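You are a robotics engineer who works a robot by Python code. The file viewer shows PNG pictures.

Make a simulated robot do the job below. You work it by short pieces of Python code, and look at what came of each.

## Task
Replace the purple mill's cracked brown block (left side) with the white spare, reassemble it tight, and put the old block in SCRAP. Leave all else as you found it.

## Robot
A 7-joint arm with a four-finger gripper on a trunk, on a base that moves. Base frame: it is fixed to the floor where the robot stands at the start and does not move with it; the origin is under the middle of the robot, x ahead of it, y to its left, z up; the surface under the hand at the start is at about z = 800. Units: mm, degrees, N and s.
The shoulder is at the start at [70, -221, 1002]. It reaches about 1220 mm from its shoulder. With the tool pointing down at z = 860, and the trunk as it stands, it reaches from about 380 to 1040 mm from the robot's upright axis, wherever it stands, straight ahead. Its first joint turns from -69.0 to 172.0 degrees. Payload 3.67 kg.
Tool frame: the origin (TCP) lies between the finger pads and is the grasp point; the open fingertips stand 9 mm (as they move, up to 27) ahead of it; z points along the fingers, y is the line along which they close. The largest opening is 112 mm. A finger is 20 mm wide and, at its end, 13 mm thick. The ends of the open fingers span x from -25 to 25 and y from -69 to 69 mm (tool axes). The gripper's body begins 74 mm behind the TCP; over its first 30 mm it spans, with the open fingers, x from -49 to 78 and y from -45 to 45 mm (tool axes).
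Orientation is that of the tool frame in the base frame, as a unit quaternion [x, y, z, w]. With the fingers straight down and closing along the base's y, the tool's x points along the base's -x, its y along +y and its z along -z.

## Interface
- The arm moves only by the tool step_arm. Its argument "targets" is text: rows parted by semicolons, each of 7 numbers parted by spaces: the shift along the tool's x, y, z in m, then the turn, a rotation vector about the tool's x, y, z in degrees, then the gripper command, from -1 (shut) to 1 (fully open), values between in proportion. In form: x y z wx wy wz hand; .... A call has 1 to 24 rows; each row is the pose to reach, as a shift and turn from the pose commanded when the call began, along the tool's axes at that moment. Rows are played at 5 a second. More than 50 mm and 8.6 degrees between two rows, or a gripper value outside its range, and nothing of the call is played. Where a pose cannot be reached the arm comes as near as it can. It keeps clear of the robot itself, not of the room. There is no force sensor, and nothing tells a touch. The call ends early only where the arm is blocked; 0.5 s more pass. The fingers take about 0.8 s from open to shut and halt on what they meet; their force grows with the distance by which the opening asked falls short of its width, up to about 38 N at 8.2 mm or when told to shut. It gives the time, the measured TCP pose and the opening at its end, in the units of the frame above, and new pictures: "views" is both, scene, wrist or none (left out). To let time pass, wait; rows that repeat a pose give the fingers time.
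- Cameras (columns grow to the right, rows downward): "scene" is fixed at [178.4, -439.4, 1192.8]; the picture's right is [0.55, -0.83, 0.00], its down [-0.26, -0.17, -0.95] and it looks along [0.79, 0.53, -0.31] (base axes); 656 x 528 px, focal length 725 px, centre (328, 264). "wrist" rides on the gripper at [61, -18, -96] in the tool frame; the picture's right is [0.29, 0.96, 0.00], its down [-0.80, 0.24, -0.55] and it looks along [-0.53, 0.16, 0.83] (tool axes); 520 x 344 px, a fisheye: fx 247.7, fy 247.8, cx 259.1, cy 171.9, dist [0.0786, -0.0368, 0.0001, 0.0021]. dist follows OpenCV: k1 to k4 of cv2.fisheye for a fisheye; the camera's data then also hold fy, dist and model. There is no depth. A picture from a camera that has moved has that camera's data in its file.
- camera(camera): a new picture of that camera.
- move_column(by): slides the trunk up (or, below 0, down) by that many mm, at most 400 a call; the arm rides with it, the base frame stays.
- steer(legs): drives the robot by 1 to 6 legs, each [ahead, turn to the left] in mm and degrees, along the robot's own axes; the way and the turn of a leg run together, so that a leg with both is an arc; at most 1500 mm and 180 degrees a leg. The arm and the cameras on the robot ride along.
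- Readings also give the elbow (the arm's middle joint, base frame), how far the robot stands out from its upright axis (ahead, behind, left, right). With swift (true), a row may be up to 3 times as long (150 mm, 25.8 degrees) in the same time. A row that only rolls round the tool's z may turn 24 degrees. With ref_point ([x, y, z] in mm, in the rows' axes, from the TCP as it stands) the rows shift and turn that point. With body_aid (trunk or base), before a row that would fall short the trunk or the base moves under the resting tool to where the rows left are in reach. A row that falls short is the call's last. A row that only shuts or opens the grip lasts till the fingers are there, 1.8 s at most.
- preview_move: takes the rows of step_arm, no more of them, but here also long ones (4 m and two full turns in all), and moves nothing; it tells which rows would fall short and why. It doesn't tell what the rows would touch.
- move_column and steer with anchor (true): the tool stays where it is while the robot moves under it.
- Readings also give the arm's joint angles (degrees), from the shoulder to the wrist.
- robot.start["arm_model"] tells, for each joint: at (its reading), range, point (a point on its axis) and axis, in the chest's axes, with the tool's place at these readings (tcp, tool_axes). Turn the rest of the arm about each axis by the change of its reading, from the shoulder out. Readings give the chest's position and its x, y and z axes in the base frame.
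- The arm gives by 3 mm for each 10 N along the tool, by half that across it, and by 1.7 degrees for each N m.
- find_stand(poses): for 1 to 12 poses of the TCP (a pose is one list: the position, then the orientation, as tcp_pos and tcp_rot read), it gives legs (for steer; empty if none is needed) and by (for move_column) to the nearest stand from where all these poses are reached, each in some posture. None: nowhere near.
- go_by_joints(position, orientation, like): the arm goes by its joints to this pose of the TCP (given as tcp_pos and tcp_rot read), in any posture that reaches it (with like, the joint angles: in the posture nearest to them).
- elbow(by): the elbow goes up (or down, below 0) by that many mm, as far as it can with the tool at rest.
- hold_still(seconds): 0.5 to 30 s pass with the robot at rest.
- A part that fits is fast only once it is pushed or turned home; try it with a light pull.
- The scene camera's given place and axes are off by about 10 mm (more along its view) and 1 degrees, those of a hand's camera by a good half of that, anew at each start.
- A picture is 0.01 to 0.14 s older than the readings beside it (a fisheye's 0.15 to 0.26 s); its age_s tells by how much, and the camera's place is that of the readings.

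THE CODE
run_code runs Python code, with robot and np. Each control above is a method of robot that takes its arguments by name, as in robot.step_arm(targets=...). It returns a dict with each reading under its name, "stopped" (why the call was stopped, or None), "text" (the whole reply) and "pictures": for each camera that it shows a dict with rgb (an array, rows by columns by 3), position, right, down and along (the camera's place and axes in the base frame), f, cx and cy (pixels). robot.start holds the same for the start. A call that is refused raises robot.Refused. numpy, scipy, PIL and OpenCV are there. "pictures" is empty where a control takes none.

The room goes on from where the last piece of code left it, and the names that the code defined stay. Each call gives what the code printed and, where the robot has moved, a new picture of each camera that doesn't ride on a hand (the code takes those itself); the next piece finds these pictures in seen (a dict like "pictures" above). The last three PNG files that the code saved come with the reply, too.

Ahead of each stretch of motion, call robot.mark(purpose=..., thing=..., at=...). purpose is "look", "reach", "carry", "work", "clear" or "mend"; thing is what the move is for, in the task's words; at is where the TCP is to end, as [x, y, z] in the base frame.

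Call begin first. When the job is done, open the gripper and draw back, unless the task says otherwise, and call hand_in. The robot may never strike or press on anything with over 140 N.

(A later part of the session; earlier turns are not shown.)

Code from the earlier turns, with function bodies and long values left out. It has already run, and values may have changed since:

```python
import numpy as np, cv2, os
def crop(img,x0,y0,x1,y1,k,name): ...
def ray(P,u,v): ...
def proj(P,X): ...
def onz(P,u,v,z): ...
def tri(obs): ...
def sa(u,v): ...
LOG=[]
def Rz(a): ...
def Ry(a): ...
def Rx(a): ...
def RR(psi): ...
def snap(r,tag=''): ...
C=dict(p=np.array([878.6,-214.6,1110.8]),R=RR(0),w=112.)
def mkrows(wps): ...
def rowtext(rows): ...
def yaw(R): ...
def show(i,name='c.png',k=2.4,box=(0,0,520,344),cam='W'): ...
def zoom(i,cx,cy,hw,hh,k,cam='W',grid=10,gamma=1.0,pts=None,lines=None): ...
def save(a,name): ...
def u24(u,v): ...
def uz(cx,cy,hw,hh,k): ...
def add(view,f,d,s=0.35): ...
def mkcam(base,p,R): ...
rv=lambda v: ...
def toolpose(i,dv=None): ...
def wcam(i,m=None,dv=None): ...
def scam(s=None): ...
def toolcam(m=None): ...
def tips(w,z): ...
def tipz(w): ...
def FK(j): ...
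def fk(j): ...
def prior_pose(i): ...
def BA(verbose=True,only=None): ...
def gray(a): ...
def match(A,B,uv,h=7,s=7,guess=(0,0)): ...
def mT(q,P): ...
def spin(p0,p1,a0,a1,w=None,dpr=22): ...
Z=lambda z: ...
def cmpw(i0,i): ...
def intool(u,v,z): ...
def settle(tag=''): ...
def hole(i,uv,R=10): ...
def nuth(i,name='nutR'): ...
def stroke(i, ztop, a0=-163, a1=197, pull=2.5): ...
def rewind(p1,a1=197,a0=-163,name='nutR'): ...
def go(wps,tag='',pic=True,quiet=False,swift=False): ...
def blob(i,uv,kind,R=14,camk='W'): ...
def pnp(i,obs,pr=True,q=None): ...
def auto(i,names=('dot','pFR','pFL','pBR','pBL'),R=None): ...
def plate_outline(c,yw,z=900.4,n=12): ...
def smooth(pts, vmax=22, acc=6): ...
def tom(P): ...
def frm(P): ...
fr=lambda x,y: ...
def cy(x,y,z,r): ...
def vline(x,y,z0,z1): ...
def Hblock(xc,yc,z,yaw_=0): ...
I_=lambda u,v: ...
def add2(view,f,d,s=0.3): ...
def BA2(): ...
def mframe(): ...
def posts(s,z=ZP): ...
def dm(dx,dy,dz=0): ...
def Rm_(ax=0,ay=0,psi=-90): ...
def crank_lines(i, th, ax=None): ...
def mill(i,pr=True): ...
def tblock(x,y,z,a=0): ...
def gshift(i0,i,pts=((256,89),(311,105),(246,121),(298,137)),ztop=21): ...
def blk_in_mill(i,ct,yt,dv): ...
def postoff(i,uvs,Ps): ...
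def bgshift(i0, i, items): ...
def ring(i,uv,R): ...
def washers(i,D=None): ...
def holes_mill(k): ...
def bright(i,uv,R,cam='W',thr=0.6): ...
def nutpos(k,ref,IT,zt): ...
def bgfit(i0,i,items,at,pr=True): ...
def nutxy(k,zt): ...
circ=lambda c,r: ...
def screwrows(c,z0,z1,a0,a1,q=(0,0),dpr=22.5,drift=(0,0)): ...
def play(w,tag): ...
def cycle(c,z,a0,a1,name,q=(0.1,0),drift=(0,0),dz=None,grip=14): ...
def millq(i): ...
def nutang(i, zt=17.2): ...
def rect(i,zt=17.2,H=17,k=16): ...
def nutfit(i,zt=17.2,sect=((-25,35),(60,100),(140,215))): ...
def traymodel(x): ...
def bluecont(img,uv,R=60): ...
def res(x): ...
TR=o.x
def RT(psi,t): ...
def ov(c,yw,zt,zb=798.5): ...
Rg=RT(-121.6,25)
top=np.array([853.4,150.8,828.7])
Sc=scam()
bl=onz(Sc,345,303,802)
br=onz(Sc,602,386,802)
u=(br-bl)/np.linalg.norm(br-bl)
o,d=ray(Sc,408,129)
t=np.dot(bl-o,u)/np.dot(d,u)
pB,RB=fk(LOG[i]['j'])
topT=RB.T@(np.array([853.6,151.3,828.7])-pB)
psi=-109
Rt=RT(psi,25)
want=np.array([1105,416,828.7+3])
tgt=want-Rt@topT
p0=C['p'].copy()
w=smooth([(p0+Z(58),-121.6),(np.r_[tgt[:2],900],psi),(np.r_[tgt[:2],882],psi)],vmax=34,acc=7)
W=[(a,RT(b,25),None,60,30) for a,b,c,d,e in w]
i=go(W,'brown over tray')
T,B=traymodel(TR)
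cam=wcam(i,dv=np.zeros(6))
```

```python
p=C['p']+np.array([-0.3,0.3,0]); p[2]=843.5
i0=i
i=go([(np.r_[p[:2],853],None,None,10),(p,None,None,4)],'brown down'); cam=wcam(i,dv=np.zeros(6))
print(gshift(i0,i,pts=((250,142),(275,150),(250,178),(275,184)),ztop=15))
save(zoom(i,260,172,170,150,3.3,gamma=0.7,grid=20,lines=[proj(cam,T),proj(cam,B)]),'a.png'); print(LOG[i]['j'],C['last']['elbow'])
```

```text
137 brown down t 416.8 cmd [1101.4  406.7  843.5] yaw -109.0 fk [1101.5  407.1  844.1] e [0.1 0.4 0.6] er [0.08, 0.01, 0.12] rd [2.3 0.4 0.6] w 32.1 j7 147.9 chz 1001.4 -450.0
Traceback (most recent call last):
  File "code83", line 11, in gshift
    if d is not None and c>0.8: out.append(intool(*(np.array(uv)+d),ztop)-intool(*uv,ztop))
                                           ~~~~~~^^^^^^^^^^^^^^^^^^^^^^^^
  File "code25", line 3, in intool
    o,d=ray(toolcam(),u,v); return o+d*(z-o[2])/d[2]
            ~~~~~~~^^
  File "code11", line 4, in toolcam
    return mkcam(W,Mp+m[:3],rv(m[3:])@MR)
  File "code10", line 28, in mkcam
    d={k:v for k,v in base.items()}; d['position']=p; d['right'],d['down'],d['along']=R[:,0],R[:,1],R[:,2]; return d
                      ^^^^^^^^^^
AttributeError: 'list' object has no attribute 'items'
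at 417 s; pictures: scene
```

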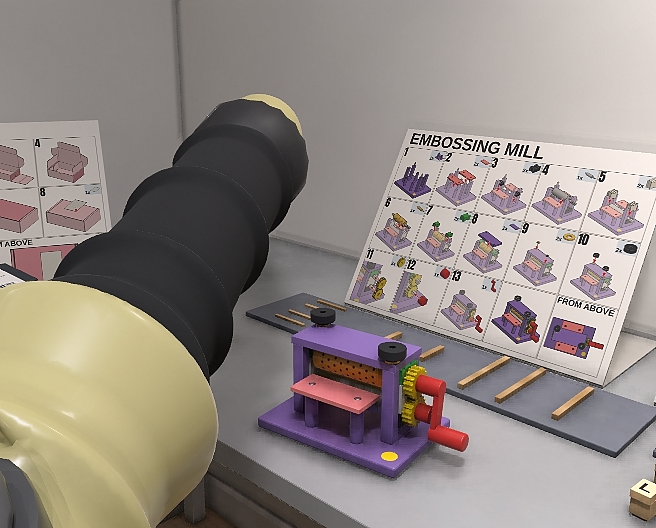

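```python
W=LOG[1]['W']
print(gshift(136,137,pts=((250,142),(275,150),(250,178),(275,184)),ztop=15))
save(zoom(137,260,172,170,150,3.3,gamma=0.7,grid=20,lines=[proj(cam,T),proj(cam,B)]),'a.png'); print(LOG[137]['j'],C['last']['elbow'])
# triangulate tray floor / bench features between the two hand pictures
c0=wcam(136,dv=np.zeros(6)); c1=wcam(137,dv=np.zeros(6))
```

```text
shift in tool [[-0.08, -0.06], [-0.06, -0.42]]
[-0.1 -0.2  0. ]
[103.7, -23.1, 49.5, 28.8, -30.1, -59.7, 147.9] [707.3, 7.9, 1088.7]
at 417 s; pictures: a.png
```

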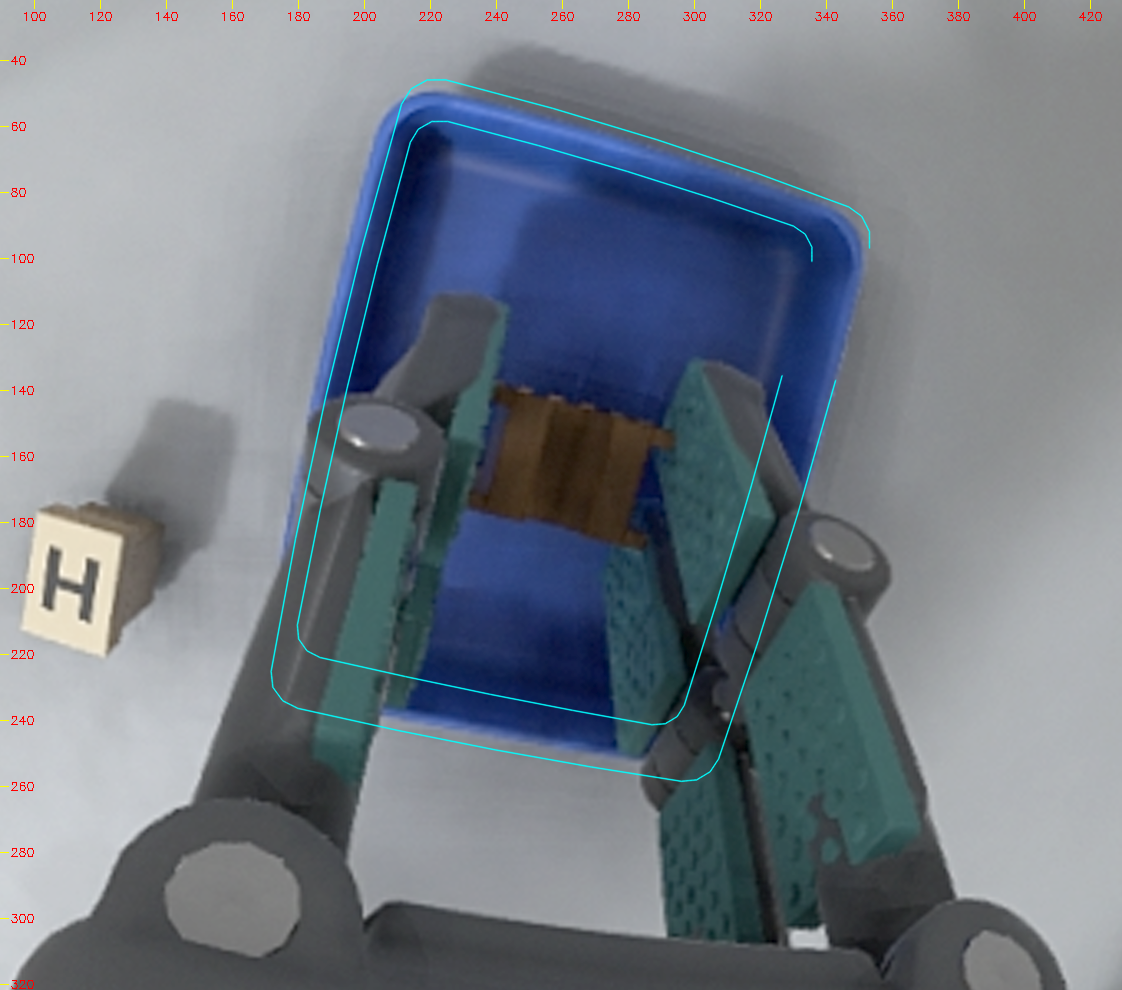

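```python
p0=C['p'].copy(); end=np.array([1010,330,965.])
robot.mark(purpose='clear',thing='cracked brown block',at=end.tolist())
i=go([(p0-Z(0.6),None,31,5),(None,None,38,5)],'brown free')
w=smooth([(p0+Z(70),-109),(end,-109)],vmax=32,acc=7)
WP=[(a,RT(b,25),(38 if a[2]<885 else 60),60,30) for a,b,c,d,e in w]
j=go(WP,'back'); mill(j)
save(np.hstack([zoom(i,260,160,110,110,4,gamma=0.7,grid=20),cv2.resize(LOG[j]['W']['rgb'],(1330,880),interpolation=cv2.INTER_CUBIC)]),'a.png')
save(np.vstack([cv2.resize(LOG[k]['S']['rgb'][180:528,100:656],None,fx=2.2,fy=2.2,interpolation=cv2.INTER_CUBIC) for k in (0,j)]),'b.png')
```

```text
138 brown free t 418.1 cmd [1101.4  406.7  842.9] yaw -109.0 fk [1102.9  405.7  842.8] e [ 1.6 -1.  -0.1] er [0.11, 0.09, -0.01] rd [1.3 1.4 0.5] w 37.5 j7 147.8 chz 1001.4 -450.0
139 back t 421.0 cmd [1010.  330.  965.] yaw -109.0 fk [1010.1  329.2  965.2] e [ 0.1 -0.8  0.2] er [0.04, -0.04, 0.02] rd [-0.2 -0.2 -0.2] w 60.6 j7 157.6 chz 1001.6 -450.0
mill [1.93, -1.91, -0.51] n 9 rms 0.27 not taken median shift px [0.04, -0.05]
at 421 s; pictures: scene, b.png
```

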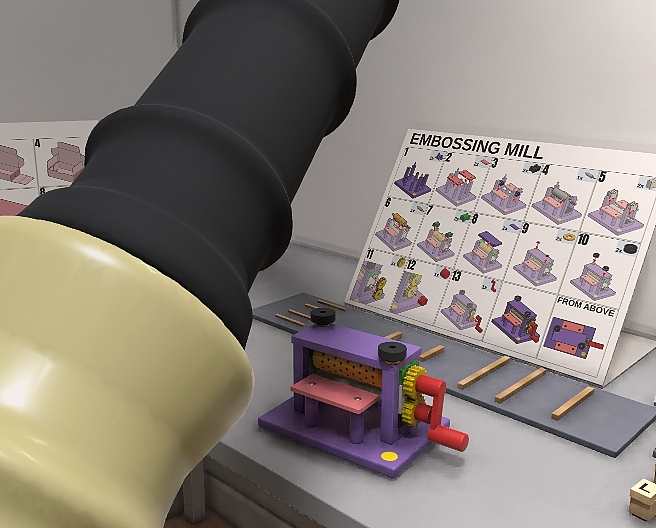

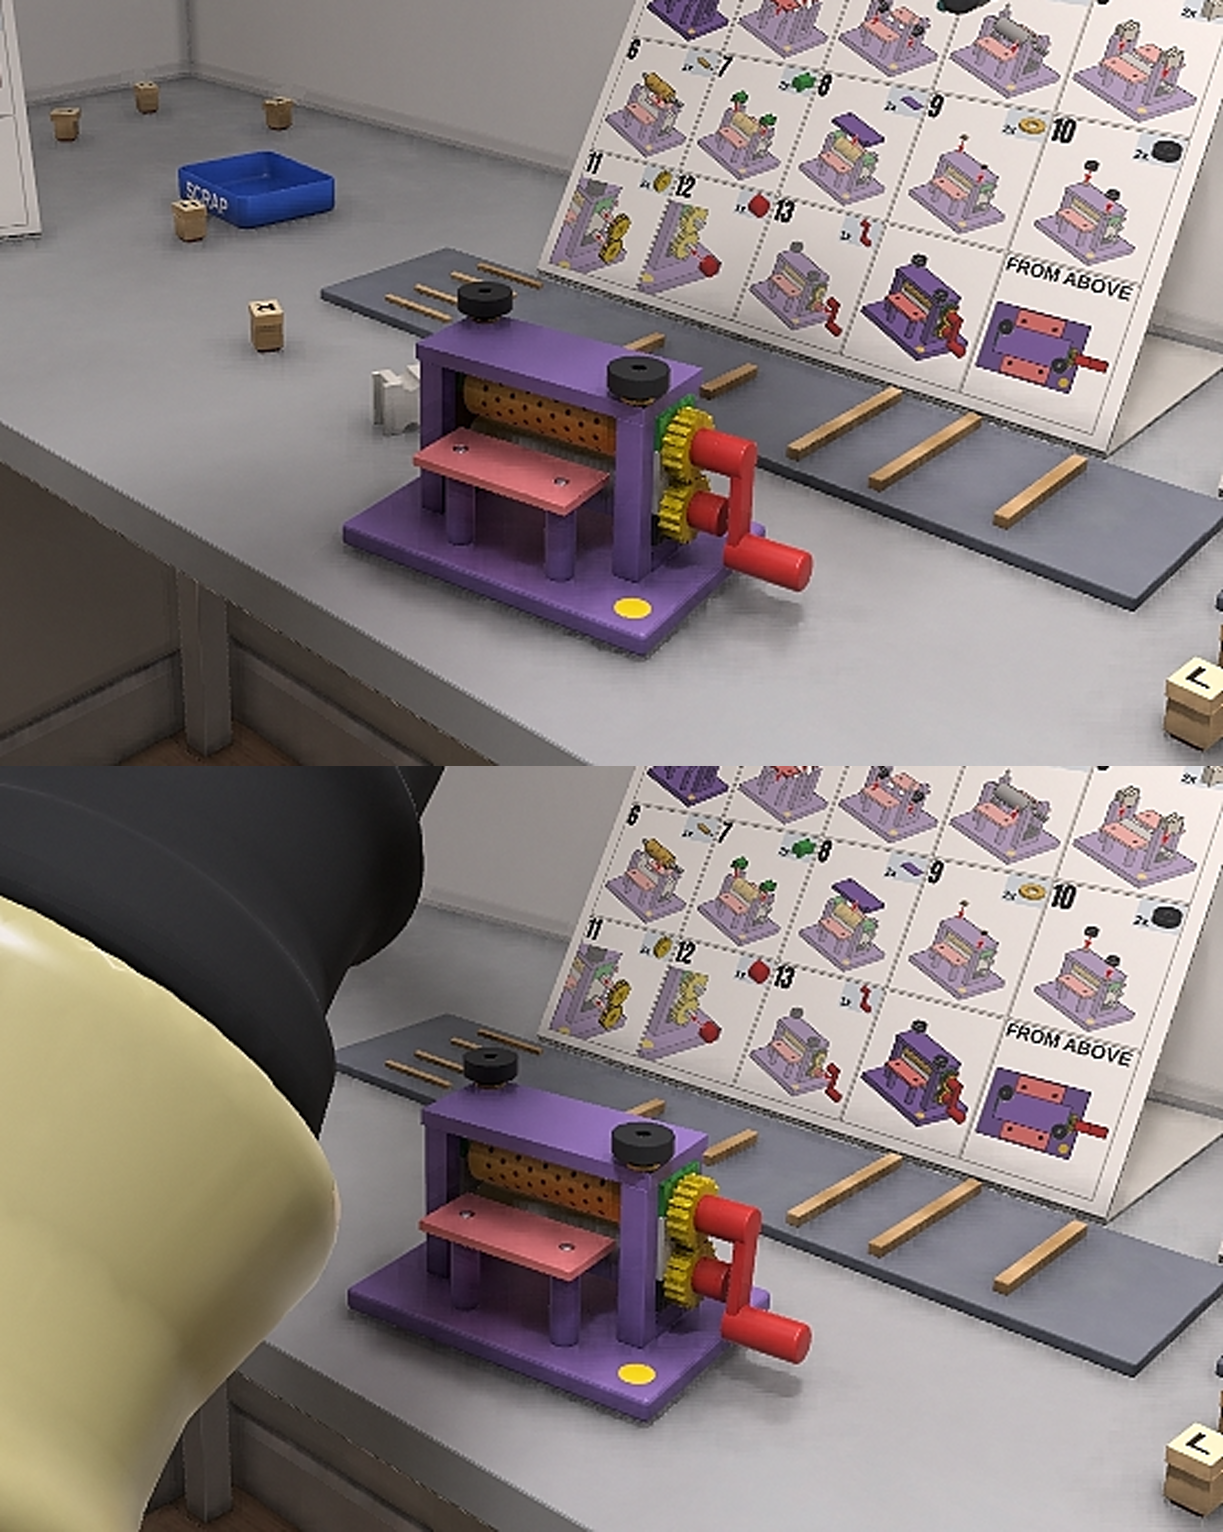

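```python
save(np.hstack([zoom(138,260,160,110,110,3,gamma=0.7,grid=20),cv2.resize(LOG[139]['W']['rgb'],(998,660),interpolation=cv2.INTER_CUBIC)]),'t.png')
save(np.hstack([zoom(k,415,405,60,55,7,cam='S',gamma=0.75) for k in (1,139)]),'u.png')
print(nuth(139,'nutL'),nuth(139,'nutR'))
```

```text
(np.float64(-0.06), 0.91, array([1.2, 0. ])) (np.float64(0.07), 1.0, array([0.3, 0. ]))
at 421 s; pictures: t.png, u.png
```

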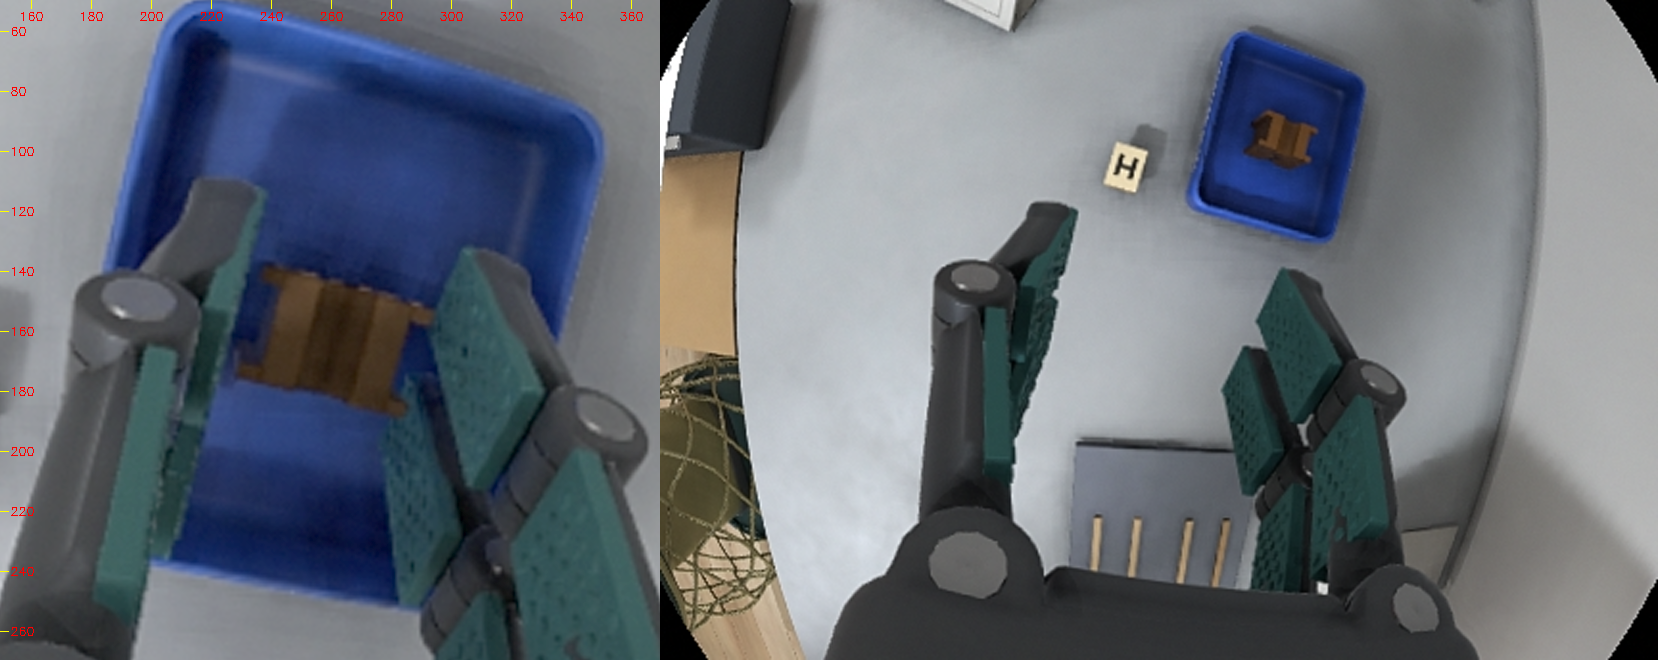

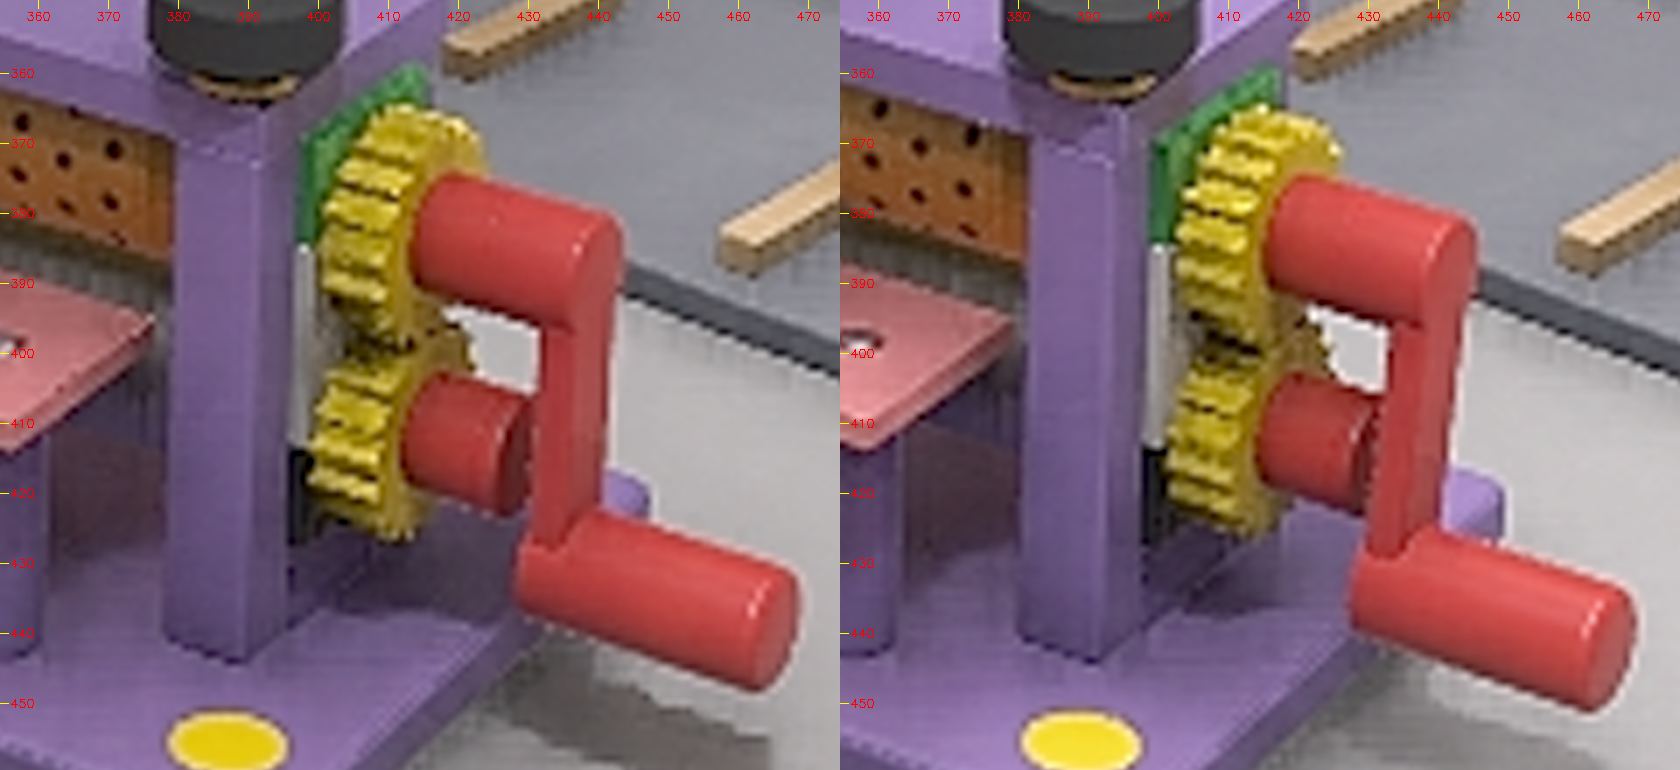

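Request:
hand_in()

```text
Handed in.
```

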